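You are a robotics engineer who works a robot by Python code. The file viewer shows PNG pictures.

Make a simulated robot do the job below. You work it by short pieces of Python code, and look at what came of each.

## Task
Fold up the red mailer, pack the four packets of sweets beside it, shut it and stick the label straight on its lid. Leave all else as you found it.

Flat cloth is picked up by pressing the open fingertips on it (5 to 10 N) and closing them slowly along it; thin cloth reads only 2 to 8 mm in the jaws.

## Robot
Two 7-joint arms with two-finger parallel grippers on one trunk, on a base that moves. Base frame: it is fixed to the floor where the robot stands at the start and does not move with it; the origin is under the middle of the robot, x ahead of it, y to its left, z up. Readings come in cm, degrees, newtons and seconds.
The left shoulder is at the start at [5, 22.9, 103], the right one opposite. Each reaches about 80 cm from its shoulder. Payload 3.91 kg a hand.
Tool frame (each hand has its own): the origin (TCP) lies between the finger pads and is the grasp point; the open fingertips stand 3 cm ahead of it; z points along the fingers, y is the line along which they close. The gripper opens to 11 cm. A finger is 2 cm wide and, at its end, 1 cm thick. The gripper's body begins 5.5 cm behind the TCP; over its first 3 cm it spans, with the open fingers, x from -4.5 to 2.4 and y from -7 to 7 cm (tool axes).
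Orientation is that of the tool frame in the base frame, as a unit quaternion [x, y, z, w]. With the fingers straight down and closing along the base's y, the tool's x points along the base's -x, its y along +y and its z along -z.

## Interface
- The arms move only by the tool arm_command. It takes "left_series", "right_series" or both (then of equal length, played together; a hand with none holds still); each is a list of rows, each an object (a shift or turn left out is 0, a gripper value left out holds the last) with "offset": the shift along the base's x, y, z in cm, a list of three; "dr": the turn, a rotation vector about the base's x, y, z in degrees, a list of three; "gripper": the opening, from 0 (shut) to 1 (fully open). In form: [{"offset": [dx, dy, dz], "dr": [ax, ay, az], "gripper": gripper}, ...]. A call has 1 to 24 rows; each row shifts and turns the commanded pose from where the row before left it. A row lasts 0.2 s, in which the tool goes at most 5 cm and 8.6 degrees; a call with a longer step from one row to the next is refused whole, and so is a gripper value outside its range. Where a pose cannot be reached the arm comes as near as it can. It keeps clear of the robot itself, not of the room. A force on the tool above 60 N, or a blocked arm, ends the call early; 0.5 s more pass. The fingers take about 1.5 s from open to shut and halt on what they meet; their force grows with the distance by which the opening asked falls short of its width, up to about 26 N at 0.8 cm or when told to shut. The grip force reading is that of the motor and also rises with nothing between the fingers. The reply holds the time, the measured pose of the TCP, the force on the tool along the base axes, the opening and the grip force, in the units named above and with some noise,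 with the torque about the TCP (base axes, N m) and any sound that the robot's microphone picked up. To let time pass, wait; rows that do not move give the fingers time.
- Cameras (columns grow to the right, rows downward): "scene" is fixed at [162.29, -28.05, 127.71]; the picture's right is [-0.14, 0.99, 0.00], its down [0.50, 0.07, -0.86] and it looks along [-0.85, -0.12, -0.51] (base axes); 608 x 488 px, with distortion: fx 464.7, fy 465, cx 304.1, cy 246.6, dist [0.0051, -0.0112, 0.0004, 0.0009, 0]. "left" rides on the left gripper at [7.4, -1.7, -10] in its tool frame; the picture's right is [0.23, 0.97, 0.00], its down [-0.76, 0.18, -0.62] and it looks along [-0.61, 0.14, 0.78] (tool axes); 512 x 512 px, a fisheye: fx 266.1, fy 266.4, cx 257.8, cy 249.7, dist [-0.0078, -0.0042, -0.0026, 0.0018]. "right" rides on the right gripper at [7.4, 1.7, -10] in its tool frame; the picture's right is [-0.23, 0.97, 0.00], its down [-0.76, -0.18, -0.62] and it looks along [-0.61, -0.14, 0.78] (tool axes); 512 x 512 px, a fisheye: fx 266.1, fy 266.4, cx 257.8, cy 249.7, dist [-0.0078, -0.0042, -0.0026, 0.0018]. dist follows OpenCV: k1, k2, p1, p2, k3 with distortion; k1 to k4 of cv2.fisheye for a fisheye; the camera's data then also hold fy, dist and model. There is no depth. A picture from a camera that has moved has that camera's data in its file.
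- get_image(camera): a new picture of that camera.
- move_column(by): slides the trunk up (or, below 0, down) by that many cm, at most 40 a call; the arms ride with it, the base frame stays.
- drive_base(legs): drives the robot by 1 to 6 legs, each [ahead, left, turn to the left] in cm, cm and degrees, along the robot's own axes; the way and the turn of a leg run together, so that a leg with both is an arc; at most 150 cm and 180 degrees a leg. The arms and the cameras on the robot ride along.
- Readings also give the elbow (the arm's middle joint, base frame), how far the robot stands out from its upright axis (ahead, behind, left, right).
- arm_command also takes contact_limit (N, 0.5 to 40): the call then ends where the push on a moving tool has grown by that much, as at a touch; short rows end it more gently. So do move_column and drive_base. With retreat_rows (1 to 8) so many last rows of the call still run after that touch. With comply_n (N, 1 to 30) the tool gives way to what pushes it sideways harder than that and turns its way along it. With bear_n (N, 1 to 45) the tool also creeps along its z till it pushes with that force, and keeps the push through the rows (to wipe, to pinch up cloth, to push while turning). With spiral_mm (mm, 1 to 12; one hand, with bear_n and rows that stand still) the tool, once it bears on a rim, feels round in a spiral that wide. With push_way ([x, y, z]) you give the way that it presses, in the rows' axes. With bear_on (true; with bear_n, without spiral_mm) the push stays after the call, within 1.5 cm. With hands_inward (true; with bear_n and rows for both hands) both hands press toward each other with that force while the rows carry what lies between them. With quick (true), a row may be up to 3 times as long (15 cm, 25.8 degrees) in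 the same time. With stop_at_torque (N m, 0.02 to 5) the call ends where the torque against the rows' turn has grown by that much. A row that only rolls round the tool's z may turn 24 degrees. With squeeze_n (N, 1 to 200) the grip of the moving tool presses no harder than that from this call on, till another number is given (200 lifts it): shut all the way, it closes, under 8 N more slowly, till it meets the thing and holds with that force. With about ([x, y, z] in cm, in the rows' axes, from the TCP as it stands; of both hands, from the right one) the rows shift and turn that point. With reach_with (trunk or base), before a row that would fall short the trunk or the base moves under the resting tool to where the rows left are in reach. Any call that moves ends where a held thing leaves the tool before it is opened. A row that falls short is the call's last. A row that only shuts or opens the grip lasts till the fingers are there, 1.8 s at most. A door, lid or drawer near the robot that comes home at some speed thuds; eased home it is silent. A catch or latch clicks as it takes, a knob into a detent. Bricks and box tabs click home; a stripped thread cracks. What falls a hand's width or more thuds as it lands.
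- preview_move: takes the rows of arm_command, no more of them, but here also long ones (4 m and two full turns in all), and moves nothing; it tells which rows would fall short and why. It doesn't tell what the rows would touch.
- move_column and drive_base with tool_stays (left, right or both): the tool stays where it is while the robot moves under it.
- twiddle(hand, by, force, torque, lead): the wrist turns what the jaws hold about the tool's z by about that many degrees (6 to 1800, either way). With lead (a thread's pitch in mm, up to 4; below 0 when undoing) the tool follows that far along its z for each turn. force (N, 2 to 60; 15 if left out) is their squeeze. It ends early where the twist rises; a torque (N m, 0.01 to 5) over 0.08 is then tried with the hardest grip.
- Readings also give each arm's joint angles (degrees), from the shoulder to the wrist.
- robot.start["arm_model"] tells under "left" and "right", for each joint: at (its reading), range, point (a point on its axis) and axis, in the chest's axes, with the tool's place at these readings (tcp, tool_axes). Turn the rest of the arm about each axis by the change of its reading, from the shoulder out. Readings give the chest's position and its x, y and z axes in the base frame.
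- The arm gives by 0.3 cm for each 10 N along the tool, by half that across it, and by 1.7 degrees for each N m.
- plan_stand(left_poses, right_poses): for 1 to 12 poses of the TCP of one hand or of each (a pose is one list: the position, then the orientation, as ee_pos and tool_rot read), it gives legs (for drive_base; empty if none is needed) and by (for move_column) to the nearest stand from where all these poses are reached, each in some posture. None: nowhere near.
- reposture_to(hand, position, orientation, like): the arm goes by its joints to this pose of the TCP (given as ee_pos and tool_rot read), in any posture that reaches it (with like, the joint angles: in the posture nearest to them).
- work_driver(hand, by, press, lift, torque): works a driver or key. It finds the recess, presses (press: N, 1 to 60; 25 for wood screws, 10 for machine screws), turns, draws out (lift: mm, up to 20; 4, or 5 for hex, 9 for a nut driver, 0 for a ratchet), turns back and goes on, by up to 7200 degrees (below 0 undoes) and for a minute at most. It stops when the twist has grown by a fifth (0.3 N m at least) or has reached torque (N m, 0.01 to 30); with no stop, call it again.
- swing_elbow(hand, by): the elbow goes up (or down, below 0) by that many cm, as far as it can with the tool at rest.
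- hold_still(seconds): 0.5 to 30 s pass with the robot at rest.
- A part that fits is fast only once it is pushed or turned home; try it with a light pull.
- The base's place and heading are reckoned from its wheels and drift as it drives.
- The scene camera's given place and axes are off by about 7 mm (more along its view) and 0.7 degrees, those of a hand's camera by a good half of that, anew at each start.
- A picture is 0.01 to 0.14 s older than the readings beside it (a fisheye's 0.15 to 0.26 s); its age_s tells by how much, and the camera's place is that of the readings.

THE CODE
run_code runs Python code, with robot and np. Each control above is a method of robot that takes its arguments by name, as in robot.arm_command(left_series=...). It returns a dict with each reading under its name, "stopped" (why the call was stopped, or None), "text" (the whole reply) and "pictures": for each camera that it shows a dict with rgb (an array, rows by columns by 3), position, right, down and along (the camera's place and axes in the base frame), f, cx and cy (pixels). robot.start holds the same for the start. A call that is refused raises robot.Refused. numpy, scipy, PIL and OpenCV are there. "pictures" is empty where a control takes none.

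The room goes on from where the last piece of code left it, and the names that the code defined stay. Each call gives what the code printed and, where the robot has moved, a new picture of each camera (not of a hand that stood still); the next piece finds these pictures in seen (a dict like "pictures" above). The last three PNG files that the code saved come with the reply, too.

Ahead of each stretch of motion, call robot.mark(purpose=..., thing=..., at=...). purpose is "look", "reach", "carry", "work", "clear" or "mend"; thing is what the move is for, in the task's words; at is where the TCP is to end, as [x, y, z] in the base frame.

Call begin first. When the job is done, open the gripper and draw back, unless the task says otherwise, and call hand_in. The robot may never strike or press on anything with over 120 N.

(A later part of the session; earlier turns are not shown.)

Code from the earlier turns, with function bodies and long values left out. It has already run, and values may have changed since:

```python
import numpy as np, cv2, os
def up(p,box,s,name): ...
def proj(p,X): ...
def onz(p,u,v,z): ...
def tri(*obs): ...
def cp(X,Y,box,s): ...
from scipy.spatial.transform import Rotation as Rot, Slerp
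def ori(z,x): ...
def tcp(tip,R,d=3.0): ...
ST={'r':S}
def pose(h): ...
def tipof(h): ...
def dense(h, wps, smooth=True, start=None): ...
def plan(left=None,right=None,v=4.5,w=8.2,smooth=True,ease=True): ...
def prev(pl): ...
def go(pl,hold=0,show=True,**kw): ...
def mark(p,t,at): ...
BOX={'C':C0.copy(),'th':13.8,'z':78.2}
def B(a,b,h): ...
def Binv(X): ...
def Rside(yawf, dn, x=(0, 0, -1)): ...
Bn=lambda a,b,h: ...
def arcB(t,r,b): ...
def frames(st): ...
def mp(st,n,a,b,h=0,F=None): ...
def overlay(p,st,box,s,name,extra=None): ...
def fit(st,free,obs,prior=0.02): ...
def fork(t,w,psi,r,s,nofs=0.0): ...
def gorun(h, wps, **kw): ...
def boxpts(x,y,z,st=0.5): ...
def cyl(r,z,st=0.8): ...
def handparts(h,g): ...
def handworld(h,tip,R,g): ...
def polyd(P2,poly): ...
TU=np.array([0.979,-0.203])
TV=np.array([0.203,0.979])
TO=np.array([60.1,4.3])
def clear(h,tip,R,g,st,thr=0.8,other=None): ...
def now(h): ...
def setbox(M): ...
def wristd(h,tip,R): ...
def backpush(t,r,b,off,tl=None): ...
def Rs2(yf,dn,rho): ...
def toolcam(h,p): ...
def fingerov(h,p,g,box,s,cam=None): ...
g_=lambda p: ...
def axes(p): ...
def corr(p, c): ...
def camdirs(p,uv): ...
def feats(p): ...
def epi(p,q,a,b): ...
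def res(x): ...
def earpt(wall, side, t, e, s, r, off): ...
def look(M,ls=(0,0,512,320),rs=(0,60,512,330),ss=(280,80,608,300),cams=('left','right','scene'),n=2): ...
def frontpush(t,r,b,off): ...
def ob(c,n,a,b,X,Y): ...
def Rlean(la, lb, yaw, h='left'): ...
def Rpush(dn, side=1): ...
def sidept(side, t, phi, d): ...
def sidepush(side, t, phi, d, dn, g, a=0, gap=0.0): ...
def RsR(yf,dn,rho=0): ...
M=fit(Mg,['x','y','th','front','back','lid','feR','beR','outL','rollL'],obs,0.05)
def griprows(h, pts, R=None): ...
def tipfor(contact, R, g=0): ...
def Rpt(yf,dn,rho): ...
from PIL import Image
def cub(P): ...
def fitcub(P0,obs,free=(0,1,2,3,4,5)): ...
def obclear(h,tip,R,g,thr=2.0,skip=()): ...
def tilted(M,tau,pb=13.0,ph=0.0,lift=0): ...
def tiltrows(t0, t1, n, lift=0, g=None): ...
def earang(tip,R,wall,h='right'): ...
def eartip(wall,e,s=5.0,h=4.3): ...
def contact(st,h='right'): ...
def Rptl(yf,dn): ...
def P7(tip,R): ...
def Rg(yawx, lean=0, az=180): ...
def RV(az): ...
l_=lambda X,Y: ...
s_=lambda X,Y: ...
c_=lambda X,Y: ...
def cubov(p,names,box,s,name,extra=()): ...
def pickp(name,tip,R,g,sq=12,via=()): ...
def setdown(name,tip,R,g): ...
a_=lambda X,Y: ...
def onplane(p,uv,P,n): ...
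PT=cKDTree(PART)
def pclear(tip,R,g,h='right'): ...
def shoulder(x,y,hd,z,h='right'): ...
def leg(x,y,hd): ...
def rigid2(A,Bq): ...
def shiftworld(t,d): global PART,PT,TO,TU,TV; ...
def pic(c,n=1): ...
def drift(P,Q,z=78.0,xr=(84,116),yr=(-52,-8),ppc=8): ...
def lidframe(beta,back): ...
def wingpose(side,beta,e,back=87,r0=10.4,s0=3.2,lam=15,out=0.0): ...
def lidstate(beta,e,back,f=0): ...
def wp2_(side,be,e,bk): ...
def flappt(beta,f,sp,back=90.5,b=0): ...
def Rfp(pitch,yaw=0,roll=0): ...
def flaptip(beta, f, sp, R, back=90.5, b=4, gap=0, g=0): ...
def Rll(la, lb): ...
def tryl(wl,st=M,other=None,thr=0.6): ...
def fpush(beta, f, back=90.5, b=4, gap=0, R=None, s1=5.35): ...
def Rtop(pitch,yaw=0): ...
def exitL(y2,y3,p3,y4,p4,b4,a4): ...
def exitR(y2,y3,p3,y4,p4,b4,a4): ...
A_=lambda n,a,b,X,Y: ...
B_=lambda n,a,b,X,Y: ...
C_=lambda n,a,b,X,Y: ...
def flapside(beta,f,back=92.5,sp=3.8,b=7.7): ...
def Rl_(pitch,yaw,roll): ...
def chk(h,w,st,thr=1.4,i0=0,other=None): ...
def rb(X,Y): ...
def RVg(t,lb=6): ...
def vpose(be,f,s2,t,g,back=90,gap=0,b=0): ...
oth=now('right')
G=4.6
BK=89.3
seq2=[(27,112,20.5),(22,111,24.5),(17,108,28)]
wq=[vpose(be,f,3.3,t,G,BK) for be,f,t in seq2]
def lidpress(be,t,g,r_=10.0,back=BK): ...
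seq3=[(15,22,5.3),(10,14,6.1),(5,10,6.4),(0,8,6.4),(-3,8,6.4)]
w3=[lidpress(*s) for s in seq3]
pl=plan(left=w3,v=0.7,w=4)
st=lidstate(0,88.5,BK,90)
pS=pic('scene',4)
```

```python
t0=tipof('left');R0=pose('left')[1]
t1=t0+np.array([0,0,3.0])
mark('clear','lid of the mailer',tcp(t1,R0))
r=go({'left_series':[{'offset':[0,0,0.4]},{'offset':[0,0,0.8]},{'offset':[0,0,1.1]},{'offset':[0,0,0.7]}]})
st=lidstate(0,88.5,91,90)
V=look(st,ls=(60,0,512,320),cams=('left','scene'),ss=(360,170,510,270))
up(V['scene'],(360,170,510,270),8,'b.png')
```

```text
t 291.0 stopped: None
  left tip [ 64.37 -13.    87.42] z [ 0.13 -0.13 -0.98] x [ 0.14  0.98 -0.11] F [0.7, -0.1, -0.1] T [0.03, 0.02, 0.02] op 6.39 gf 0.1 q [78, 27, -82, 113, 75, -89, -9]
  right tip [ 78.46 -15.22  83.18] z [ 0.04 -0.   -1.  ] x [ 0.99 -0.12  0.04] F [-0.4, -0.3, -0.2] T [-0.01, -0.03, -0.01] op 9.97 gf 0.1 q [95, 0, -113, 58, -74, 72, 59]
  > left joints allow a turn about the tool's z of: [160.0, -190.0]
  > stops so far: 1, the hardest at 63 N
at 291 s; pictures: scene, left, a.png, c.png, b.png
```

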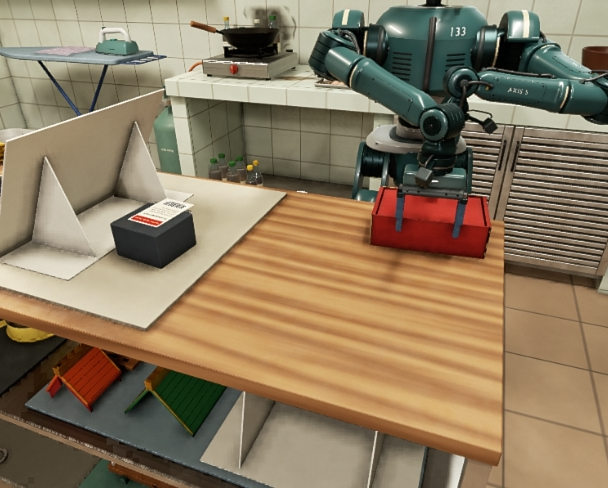

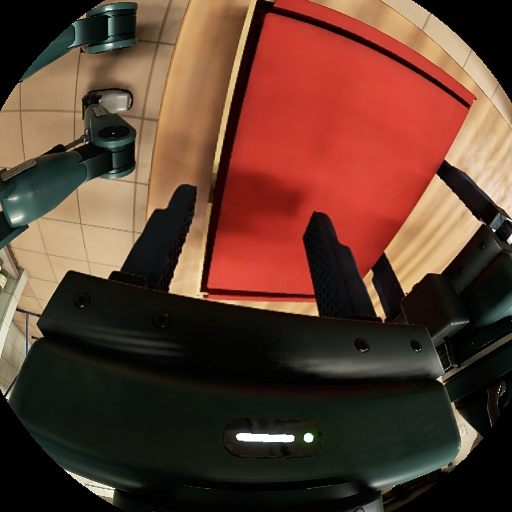

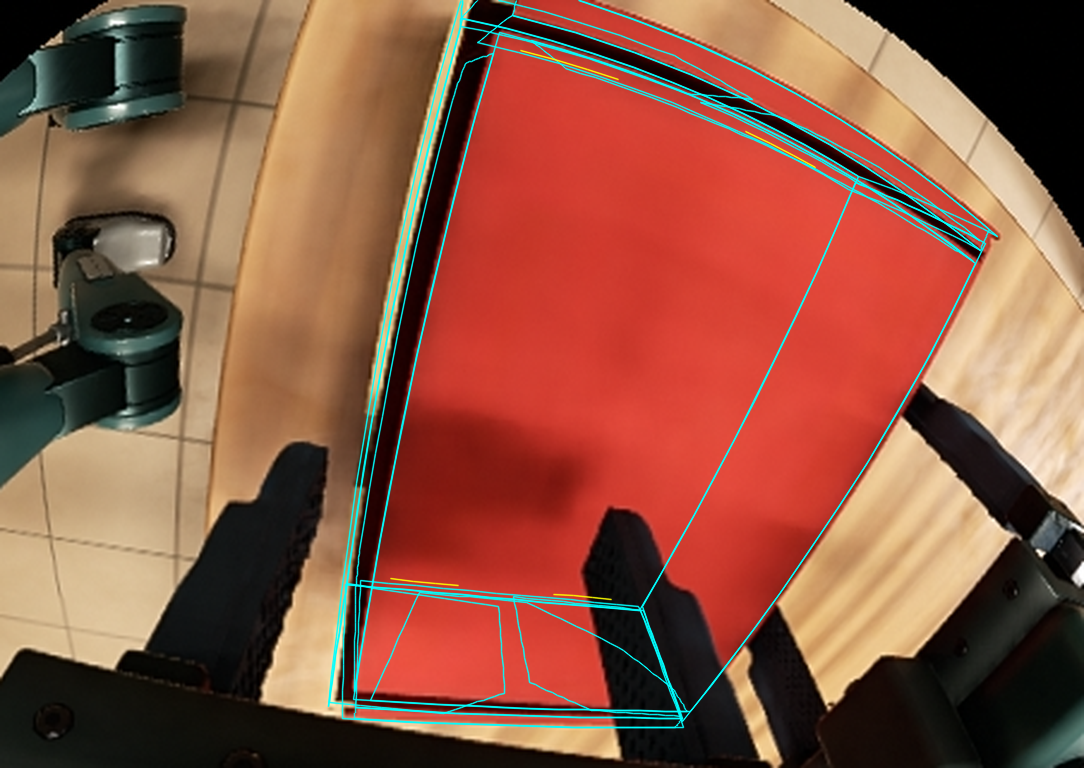

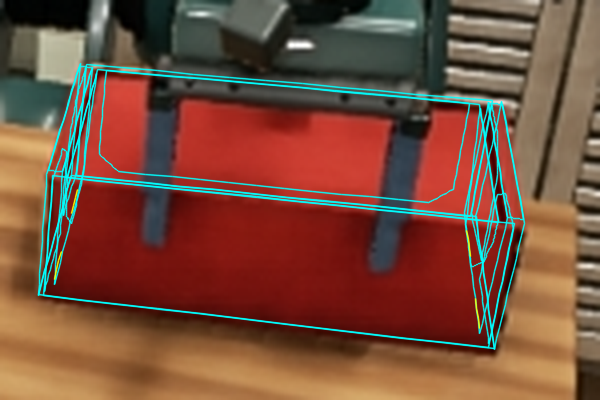

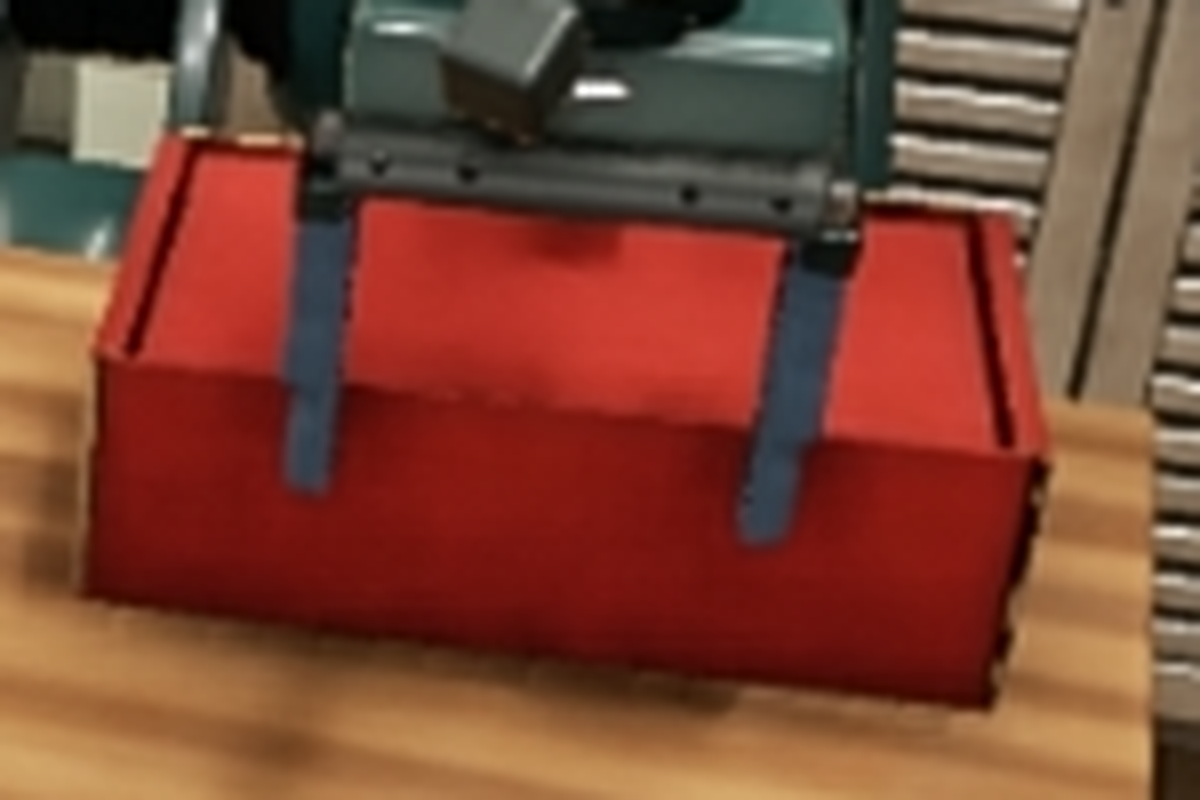

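```python
M.update(lidstate(-1.5,88.5,91,90));stC=dict(M)
LC=np.array([onz(pS,*cp(X,Y,(95,180),10),86.3) for X,Y in[(328,397),(622,474),(995,247),(728,178)]]);print(LC.round(2))
near=(LC[2]+LC[3])/2;far=(LC[0]+LC[1])/2;d=far-near;hd=np.degrees(np.arctan2(d[1],d[0]));print(near,np.linalg.norm(d),hd,np.linalg.norm(LC[2]-LC[3]))
DC=np.array([onz(pS,*cp(X,Y,(95,180),10),86.22) for X,Y in[(155,440),(605,580),(968,325),(545,225)]]);print(DC.round(2),(DC[2:].mean(0)-near)@d/np.linalg.norm(d))
def RH(head,pitch,side=1):
    h=np.radians(head);p=np.radians(pitch)
    return ori([np.cos(h)*np.cos(p),np.sin(h)*np.cos(p),-np.sin(p)],side*np.array([-np.sin(h),np.cos(h),0]))
u=d/np.linalg.norm(d)
for side in(1,-1):
    Rk=RH(hd,7,side);tk=near+2*u
    print(side,pclear(tk,Rk,3),pclear(tk-8*u,Rk,3),obclear('right',tk,Rk,3,skip=('purple','brown','yellow','green')),wristd('right',tk,Rk),wristd('right',tk-8*u,Rk))
    R0=pose('right')[1];Rp=RH(hd,14,side);sl=Slerp([0,1],Rot.concatenate([R0,Rp]))
    tp=near-4*u+[0,0,0.8]
    wr=[(B(10.2,-1.5,8.5),R0,10),(B(10,-10,14),sl(0.15),8.5),(np.array([76,-40,94.]),sl(0.5),6),(np.array([72,-58,90.5]),sl(0.88),4),(tp,Rp,3.5)]
    chk('right',wr,stC,thr=1.5,other=now('left'))
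    Rq=RH(BOX['th']+90,8,side);tq=B(0,-3.85,8.6)
    prev(plan(right=wr+[(tk,Rk,0),(tk-3*u+[0,0,4],Rk,0),(np.array([76,-45,93]),RH(30,8,side),0),(B(0,-6,11),Rq,0),(tq,Rq,0)]))
```

```text
[[ 85.94 -74.12  86.3 ]
 [ 88.4  -66.97  86.3 ]
 [ 77.73 -63.21  86.3 ]
 [ 74.98 -70.19  86.3 ]]
[ 76.36 -66.7   86.3 ] 11.476681849861896 -19.573020797976795 7.500317079319658
[[ 87.94 -76.75  86.22]
 [ 92.29 -65.68  86.22]
 [ 81.23 -62.59  86.22]
 [ 77.58 -73.26  86.22]] 3.2819330467443684
1 {'f+': 13.6, 'f-': 12.7, 'body': 9.6, 'wrist': 12.2, 'cam': 18.4} {'f+': 13.5, 'f-': 12.8, 'body': 12.4, 'wrist': 17.4, 'cam': 22.1} ['f-/disp 1.6'] 44.2 37.9
  right minw 30.5 maxw 55.7 [(0, ['f+/back 0.1', 'f+/lid 0.4', 'f-/back 0.1', 'f-/lid 0.4']), (20, ['f+/back 1.2', 'f+/lid 1.5', 'f-/back 1.2'])]
  rows 16 | right hand would fall short: row 13, 14, 15, 16 (row 13: joint 5 at its end (1 is at the shoulder); short by 2.5 cm and 5.0 degrees; another posture of the arm reaches the last pose; with reach_with the robot looks for a place from which the rows are in reach)
rows 32 | right hand would fall short: row 6, 7, 8, 9, 10, 11, 12, 13, 14, 15, 16 (row 6: joint 3, 5 at its end (1 is at the shoulder); short by 0.8 cm and 2.0 degrees; another posture of the arm reaches the last pose; with reach_with the robot looks for a place from which the rows are in reach)
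-1 {'f+': 12.7, 'f-': 13.6, 'body': 10.9, 'wrist': 12.2, 'cam': 5.0} {'f+': 12.8, 'f-': 13.5, 'body': 13.5, 'wrist': 17.4, 'cam': 11.7} ['f+/disp 1.6'] 44.2 37.9
  right minw 30.5 maxw 55.7 [(0, ['f+/back 0.1', 'f+/lid 0.4', 'f-/back 0.1', 'f-/lid 0.4']), (20, ['f+/back 1.3', 'f-/back 1.3'])]
  rows 17 | every row is in reach
rows 34 | every row is in reach
at 291 s; pictures: scene
```

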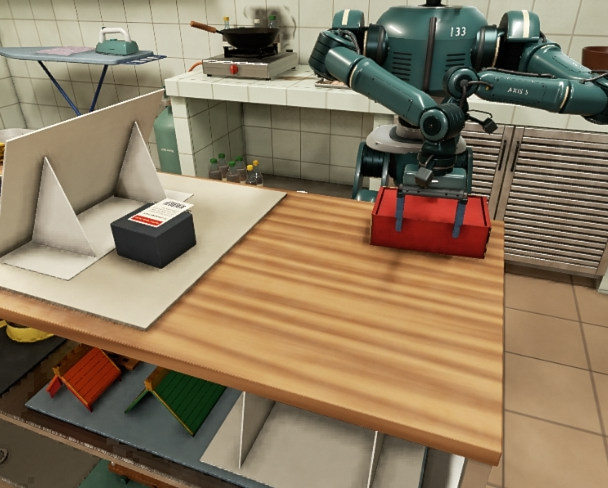

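```python
side=-1
R0=pose('right')[1];Rp=RH(hd,10,side);sl=Slerp([0,1],Rot.concatenate([R0,Rp]))
tp=near-4*u+[0,0,1.0]
wr=[(B(10.4,-1.2,8.2),R0,10),(B(10.5,-9,13.5),sl(0.12),8.8),(np.array([75,-39,94.]),sl(0.48),6.2),(np.array([70.5,-56.5,90.5]),sl(0.86),4.2),(tp,Rp,3.5)]
chk('right',wr,stC,thr=1.8,other=now('left'))
D=dense('right',wr);Ts=D[0]+D[1].apply([0,0,3])
for i in range(300,600,30): print(i,Ts[i].round(1),min(pclear(Ts[i],D[1][i],D[2][i]).values()),obclear('right',Ts[i],D[1][i],D[2][i],thr=5,skip=('purple','brown','yellow','green')),round(min(P[:,2].min() for P in handworld('right',Ts[i],D[1][i],D[2][i]).values()),1))
print(pclear(tp,Rp,3.5),min(P[:,2].min() for P in handworld('right',tp,Rp,3.5).values()))
```

```text
right minw 28.8 maxw 56.0 [(0, ['f+/back 0.1', 'f+/lid 0.4', 'f-/back 0.1', 'f-/lid 0.4']), (20, ['f+/back 1.5', 'f-/back 1.6'])]
  rows 18 | every row is in reach
300 [ 75.2 -38.4  94. ] 26.7 [] 91.3
330 [ 74.5 -40.7  93.9] 23.7 [] 91.1
360 [ 73.7 -43.   93.7] 21.0 [] 90.7
390 [ 72.9 -45.3  93.3] 18.7 [] 90.2
420 [ 72.  -47.7  92.8] 17.0 [] 89.7
450 [ 71.3 -50.2  92.2] 16.0 [] 89.0
480 [ 70.8 -52.8  91.5] 14.9 [] 88.3
510 [ 70.5 -55.5  90.8] 14.2 [] 87.7
540 [ 70.7 -58.5  89.9] 13.6 [] 86.3
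570 [ 71.5 -61.9  88.7] 12.4 [] 84.6
{'f+': 12.8, 'f-': 13.8, 'body': 12.8, 'wrist': 16.0, 'cam': 9.9} 82.88452780986236
at 291 s; pictures: scene
```

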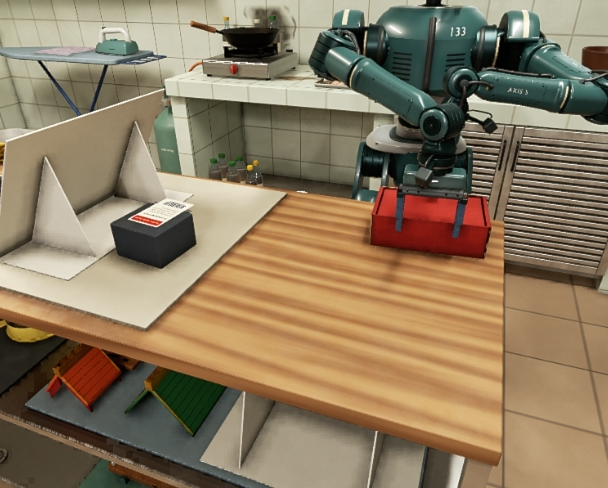

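```python
mark('reach','label',tcp(tp,Rp))
r=go(plan(right=wr,v=4.2,w=8),squeeze_n=200)
print(r['right_elbow'],PT.query(r['right_elbow'])[0])
pR=pic('right',3);pS2=pic('scene',3)
cubov(pR,['disp'],(100,60,420,330),3.6,'a.png')
up(pR,(100,60,420,330),3.6,'b.png')
up(pS2,(95,130,275,275),6.5,'c.png')
```

```text
t 298.2 stopped: None
  left tip [ 64.39 -12.99  87.39] z [ 0.13 -0.13 -0.98] x [ 0.14  0.98 -0.11] F [-0.9, 0.4, -0.3] T [0.01, 0.04, 0.0] op 6.39 gf 0.0 q [79, 27, -82, 113, 75, -89, -9]
  right tip [ 72.46 -65.17  87.38] z [ 0.93 -0.33 -0.17] x [-0.33 -0.94 -0.  ] F [0.0, -0.1, 0.3] T [-0.03, 0.02, 0.0] op 3.47 gf 0.0 q [-5, 17, 26, 110, -155, 32, 85]
  > right joints allow a turn about the tool's z of: [90.0, -270.0]
  > stops so far: 1, the hardest at 63 N
[25.95, -46.5, 81.67] 47.998009200017336
at 298 s; pictures: scene, right, a.png, b.png, c.png
```

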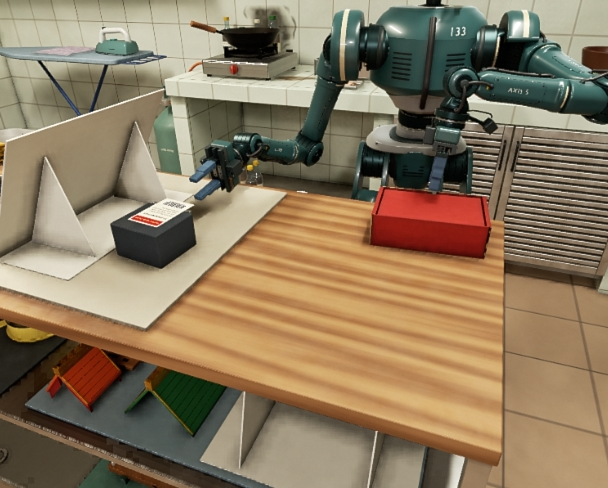

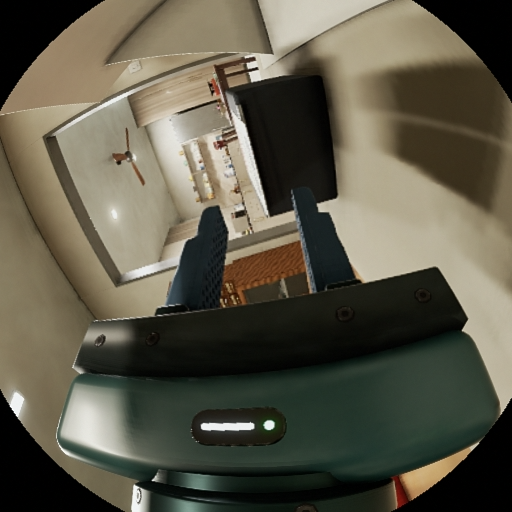

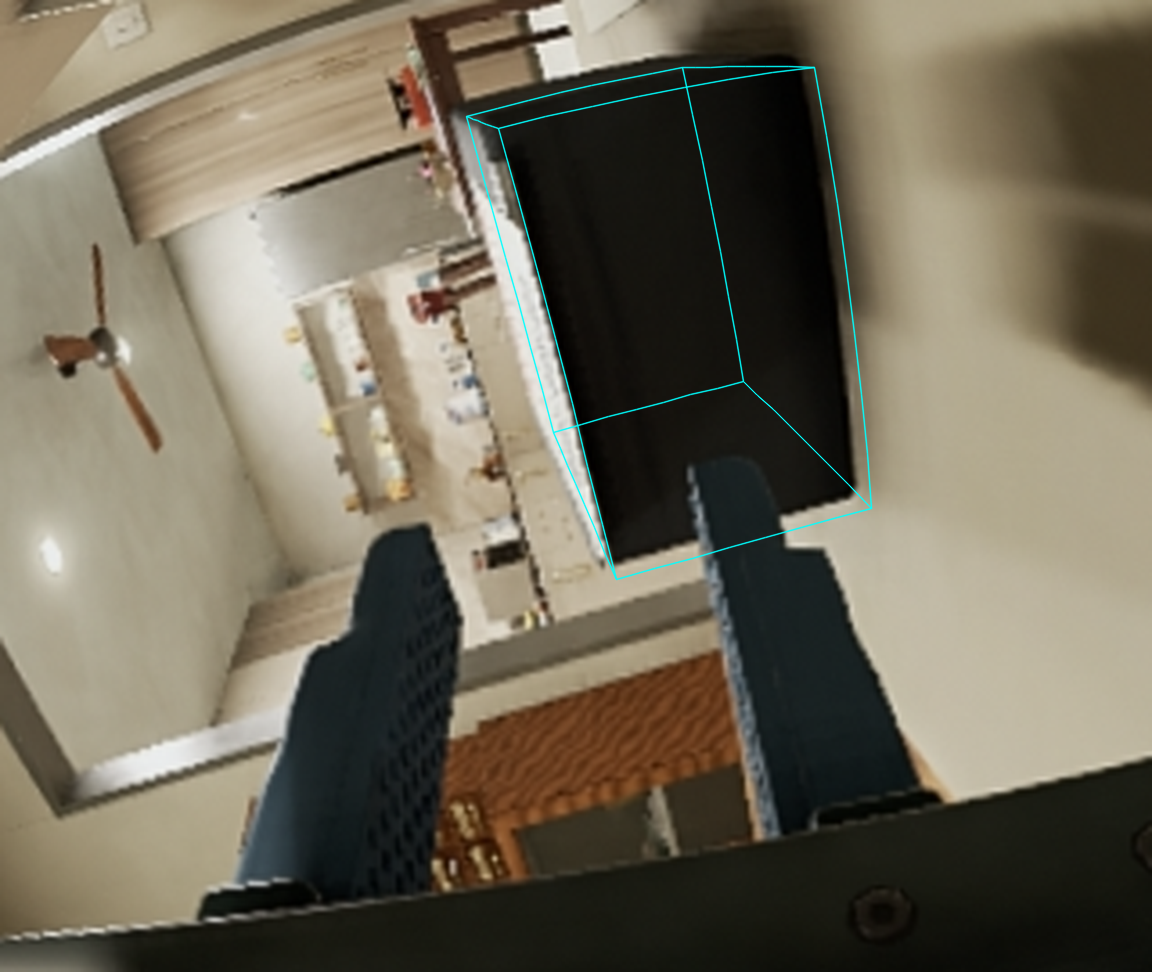

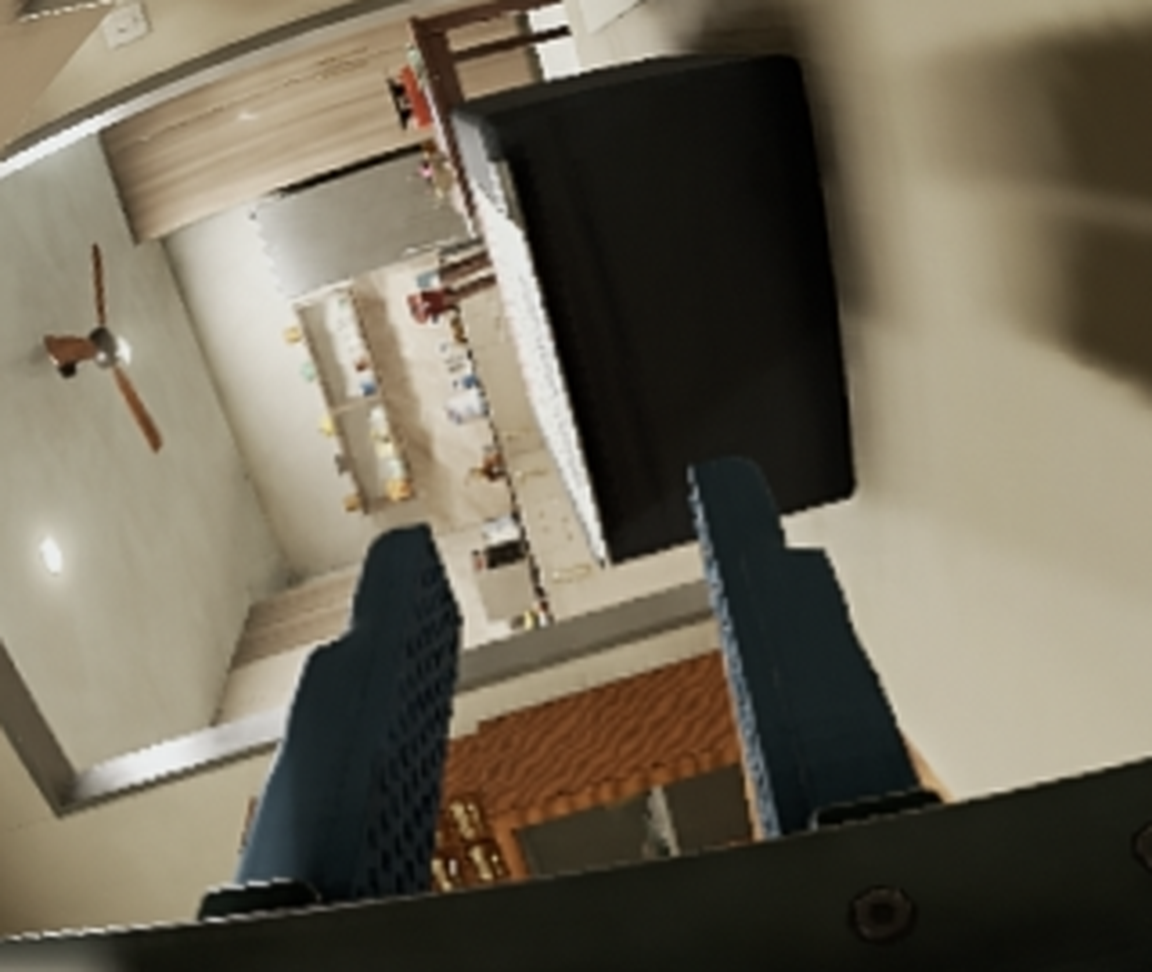

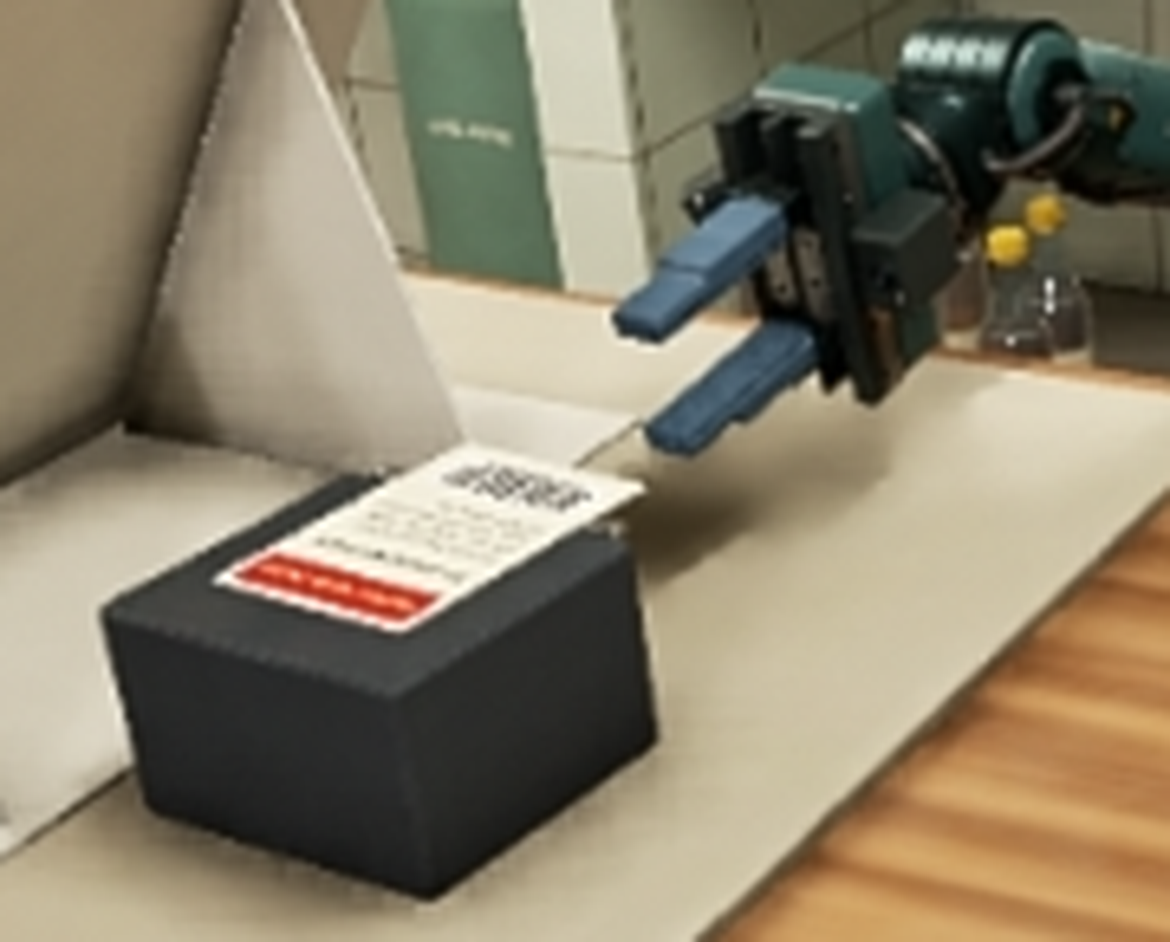

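```python
pR=pic('right',5)
im=np.array(up(pR,(205,80,295,230),8,'b.png')).astype(float)
Image.fromarray((255*(im/255)**0.8).astype(np.uint8)).save('b.png')
print(pR['position'])
sc=[(328,397),(622,474),(995,247),(728,178)]
for nm,(X,Y),s in[('near-',(520,228),3),('near+',(606,568),2),('far-',(468,170),0),('far+',(535,410),1)]:
    print(nm,tri((pR,*cp(X,Y,(100,60),3.6)),(pS,*cp(*sc[s],(95,180),10))))
# own fingertips, to see each camera's offset
W=handworld(*now('right'));t=tipof('right');R=pose('right')[1]
for sy in(1,-1):
    P=t+R.apply([0,sy*(3.47/2+0.45),0]);print(sy,P.round(2),'scene px',((proj(pS2,P)[0]+.5-[95,130])*6.5).round(0))
    for sx in (1,-1):
        P=t+R.apply([sx*0.9,sy*(3.47/2),0]);print('   right px',((proj(pR,P)[0]+.5-[100,60])*3.6).round(0))
print(TO,TU,TV)
```

```text
[ 57.59 -67.88  87.92]
near- (array([ 74.79, -70.45,  86.41]), [0.26, 0.26])
near+ (array([ 78.08, -63.31,  86.53]), [0.24, 0.24])
far- (array([ 85.81, -74.35,  86.49]), [0.3, 0.3])
far+ (array([ 88.86, -66.84,  86.64]), [0.14, 0.14])
1 [ 72.1  -65.05  85.23] scene px [654. 442.]
   right px [672. 477.]
   right px [691. 575.]
-1 [ 72.81 -65.3   89.54] scene px [623. 332.]
   right px [451. 523.]
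   right px [483. 615.]
[60.6   4.41] [ 0.98 -0.21] [0.21 0.98]
at 298 s; pictures: b.png
```

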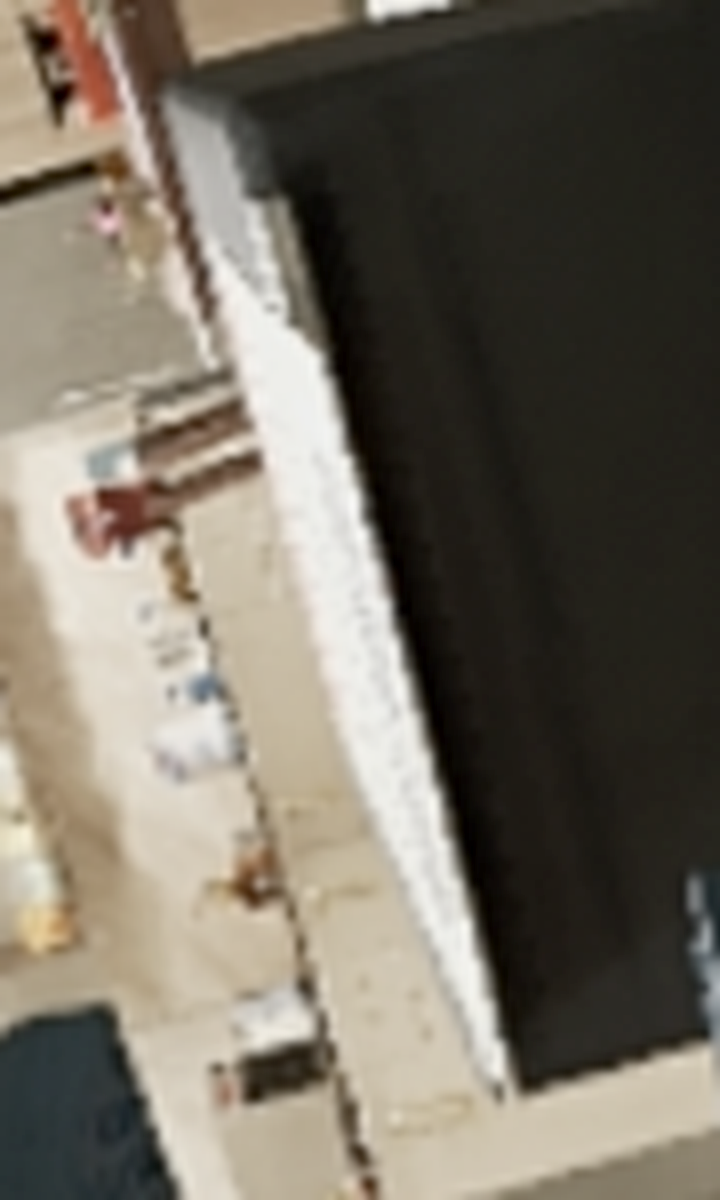

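```python
hd=-19.3;u=np.array([np.cos(np.radians(hd)),np.sin(np.radians(hd)),0]);near=np.array([76.45,-67.15,86.45])
Rk=RH(hd,4.5,-1);tk=near+2.0*u
wr=[(near-1.2*u+[0,0,0.2],RH(hd,6.5,-1),2.8),(tk,Rk,2.0)]
pl=plan(right=wr,v=1.6,w=3);prev(pl)
print(pclear(tk,Rk,2),min(P[:,2].min() for P in handworld('right',tk,Rk,2).values()))
mark('reach','label',tcp(tk,Rk))
r=go(pl)
print(r['right_elbow'])
pR=pic('right',3);pS2=pic('scene',3)
up(pR,(150,40,380,300),4.4,'b.png')
up(pS2,(95,130,275,275),6.5,'c.png')
print(pR['position'])
```

```text
rows 6 | every row is in reach
{'f+': 12.4, 'f-': 13.1, 'body': 10.4, 'wrist': 11.6, 'cam': 4.4} 81.14324422086071
t 300.2 stopped: None
  left tip [ 64.39 -12.99  87.39] z [ 0.13 -0.13 -0.98] x [ 0.14  0.98 -0.11] F [-1.1, -0.7, 1.4] T [-0.02, 0.0, 0.0] op 6.39 gf 0.1 q [79, 27, -82, 113, 75, -89, -9]
  right tip [ 78.57 -67.9   86.42] z [ 0.94 -0.33 -0.08] x [-0.33 -0.95  0.  ] F [0.7, 0.4, 0.4] T [0.02, 0.02, 0.02] op 1.98 gf 0.2 q [6, 18, 23, 92, -147, 20, 72]
  > right joints allow a turn about the tool's z of: [200.0, -270.0]
  > stops so far: 1, the hardest at 63 N
[30.89, -47.4, 82.22]
[ 63.55 -70.55  85.69]
at 300 s; pictures: scene, right, b.png, c.png
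```

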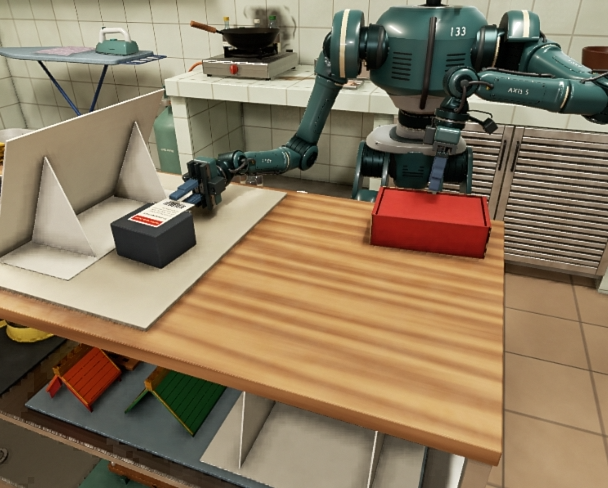

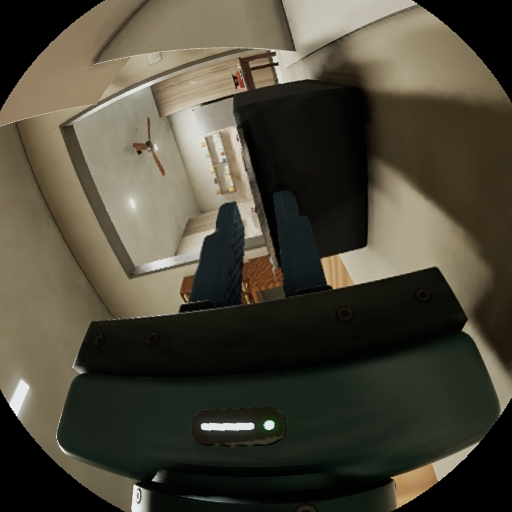

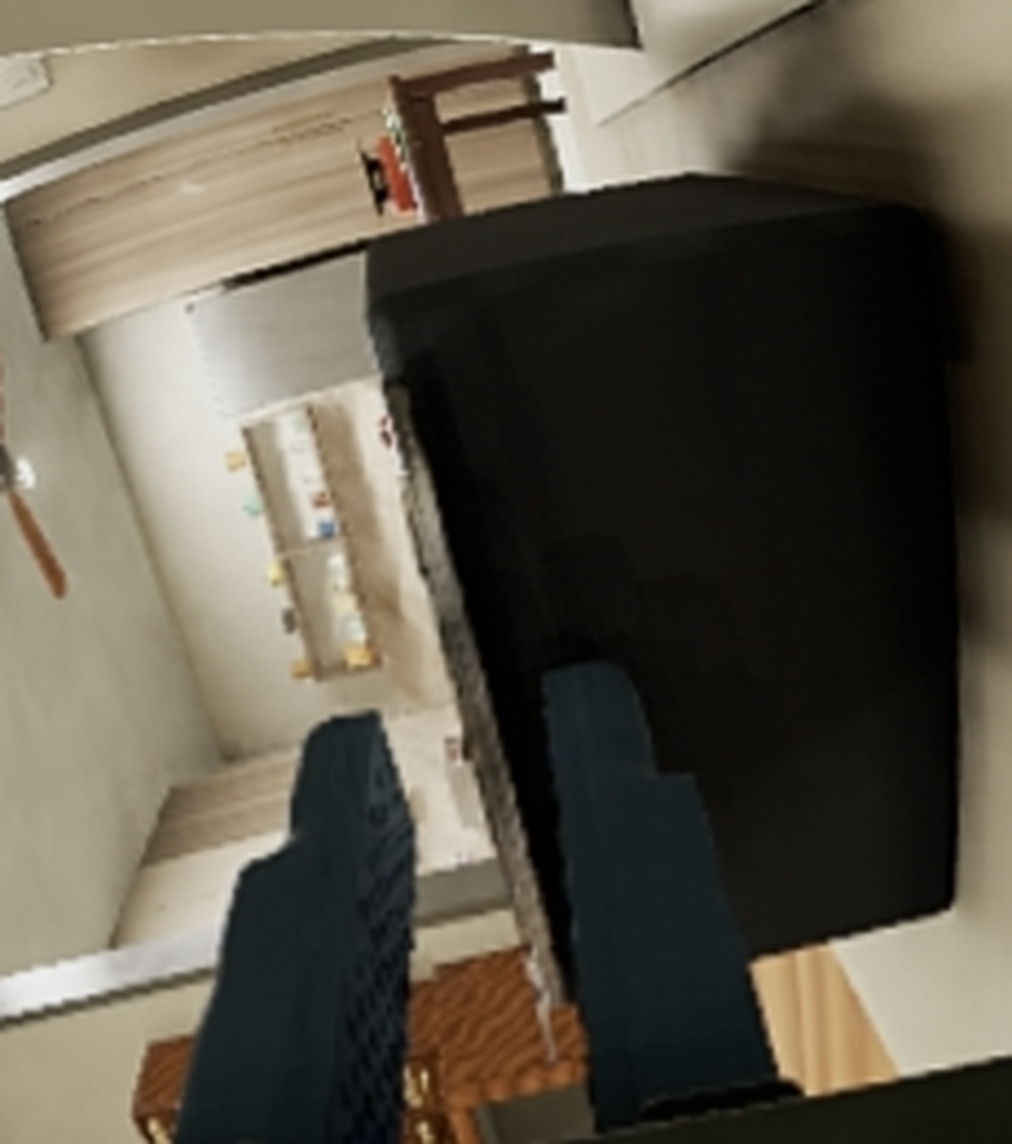

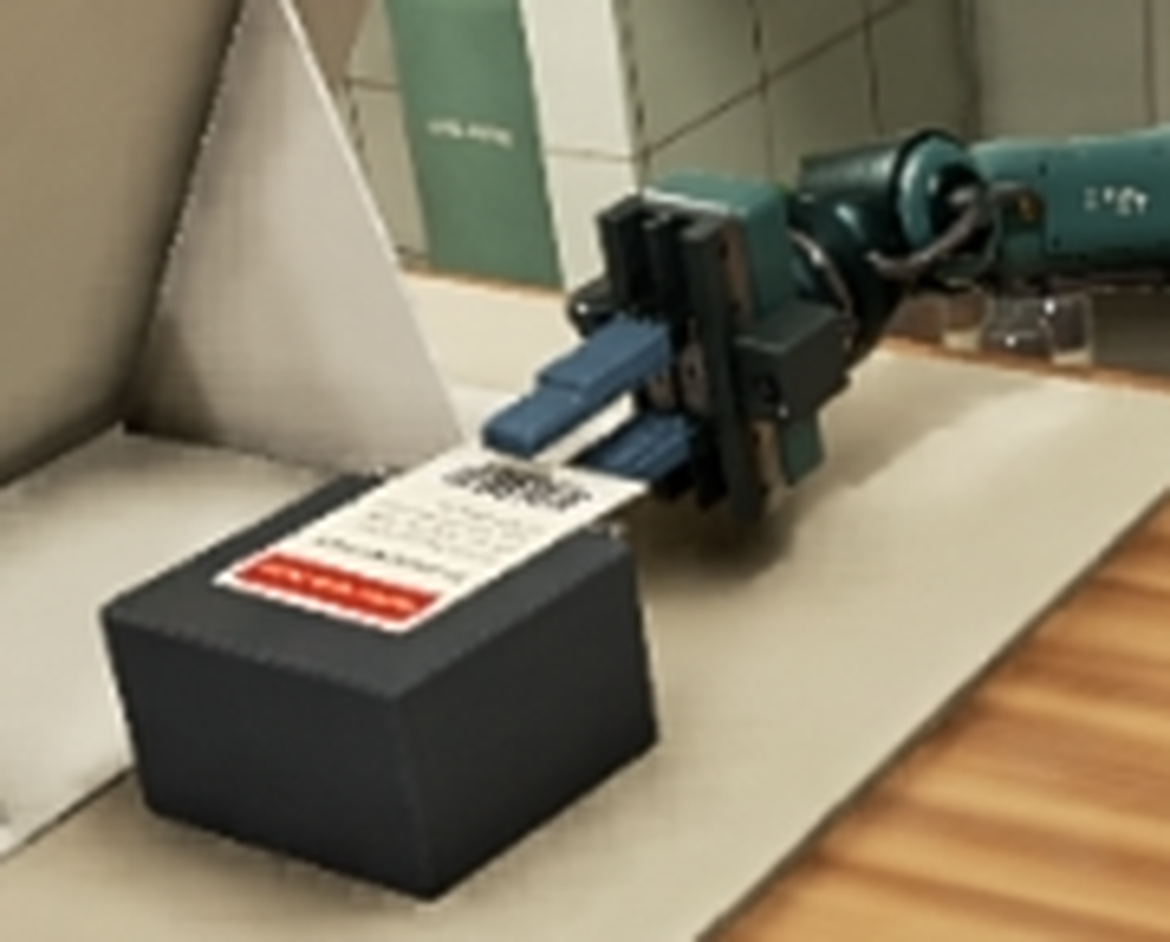

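```python
mark('reach','label',pose('right')[0])
r=go({'right_series':[{'gripper':0.0}]},squeeze_n=18)
pR1=pic('right',2);up(pR1,(150,40,380,300),3,'a.png')
t0=tipof('right');R0=pose('right')[1]
t1=t0-1.6*u+[0,0,1.6]
mark('carry','label',tcp(t1,R0))
rows=[{'offset':(-0.15*u+[0,0,0.3]).tolist()},{'offset':(-0.35*u+[0,0,0.4]).tolist()},{'offset':(-0.5*u+[0,0,0.45]).tolist()},{'offset':(-0.6*u+[0,0,0.45]).tolist()}]
r=go({'right_series':rows},contact_limit=7)
pR=pic('right',3);pS2=pic('scene',3)
up(pR,(150,40,380,300),4.4,'b.png')
up(pS2,(95,130,275,275),6.5,'c.png')
```

```text
t 305.4 stopped: None
  left tip [ 64.38 -12.97  87.4 ] z [ 0.13 -0.13 -0.98] x [ 0.14  0.98 -0.11] F [0.1, 0.2, 0.6] T [0.01, 0.01, -0.02] op 6.39 gf 0.0 q [79, 27, -82, 113, 75, -89, -9]
  right tip [ 78.42 -67.8   86.57] z [ 0.94 -0.33 -0.07] x [-0.33 -0.95  0.  ] F [0.1, 0.1, 2.7] T [-0.03, -0.13, -0.03] op 0.06 gf 4.8 q [6, 18, 23, 93, -147, 20, 72]
  > left_mean force: [0.06, 0.07, -0.1]
  > right_mean force: [0.23, -0.16, 2.25]
  > right joints allow a turn about the tool's z of: [200.0, -270.0]
  > stops so far: 1, the hardest at 63 N
t 306.8 stopped: None
  left tip [ 64.39 -12.98  87.4 ] z [ 0.13 -0.13 -0.98] x [ 0.14  0.98 -0.11] F [-1.1, 0.2, 0.7] T [-0.01, 0.0, -0.03] op 6.39 gf 0.0 q [79, 27, -82, 113, 75, -89, -9]
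  right tip [ 76.93 -67.42  87.97] z [ 0.94 -0.33 -0.08] x [-0.33 -0.94  0.  ] F [-1.0, 0.0, 0.5] T [0.0, 0.01, 0.03] op 0.06 gf 5.8 q [4, 17, 26, 98, -148, 24, 73]
  > right joints allow a turn about the tool's z of: [200.0, -270.0]
  > stops so far: 1, the hardest at 63 N
at 307 s; pictures: scene, right, a.png, b.png, c.png
```

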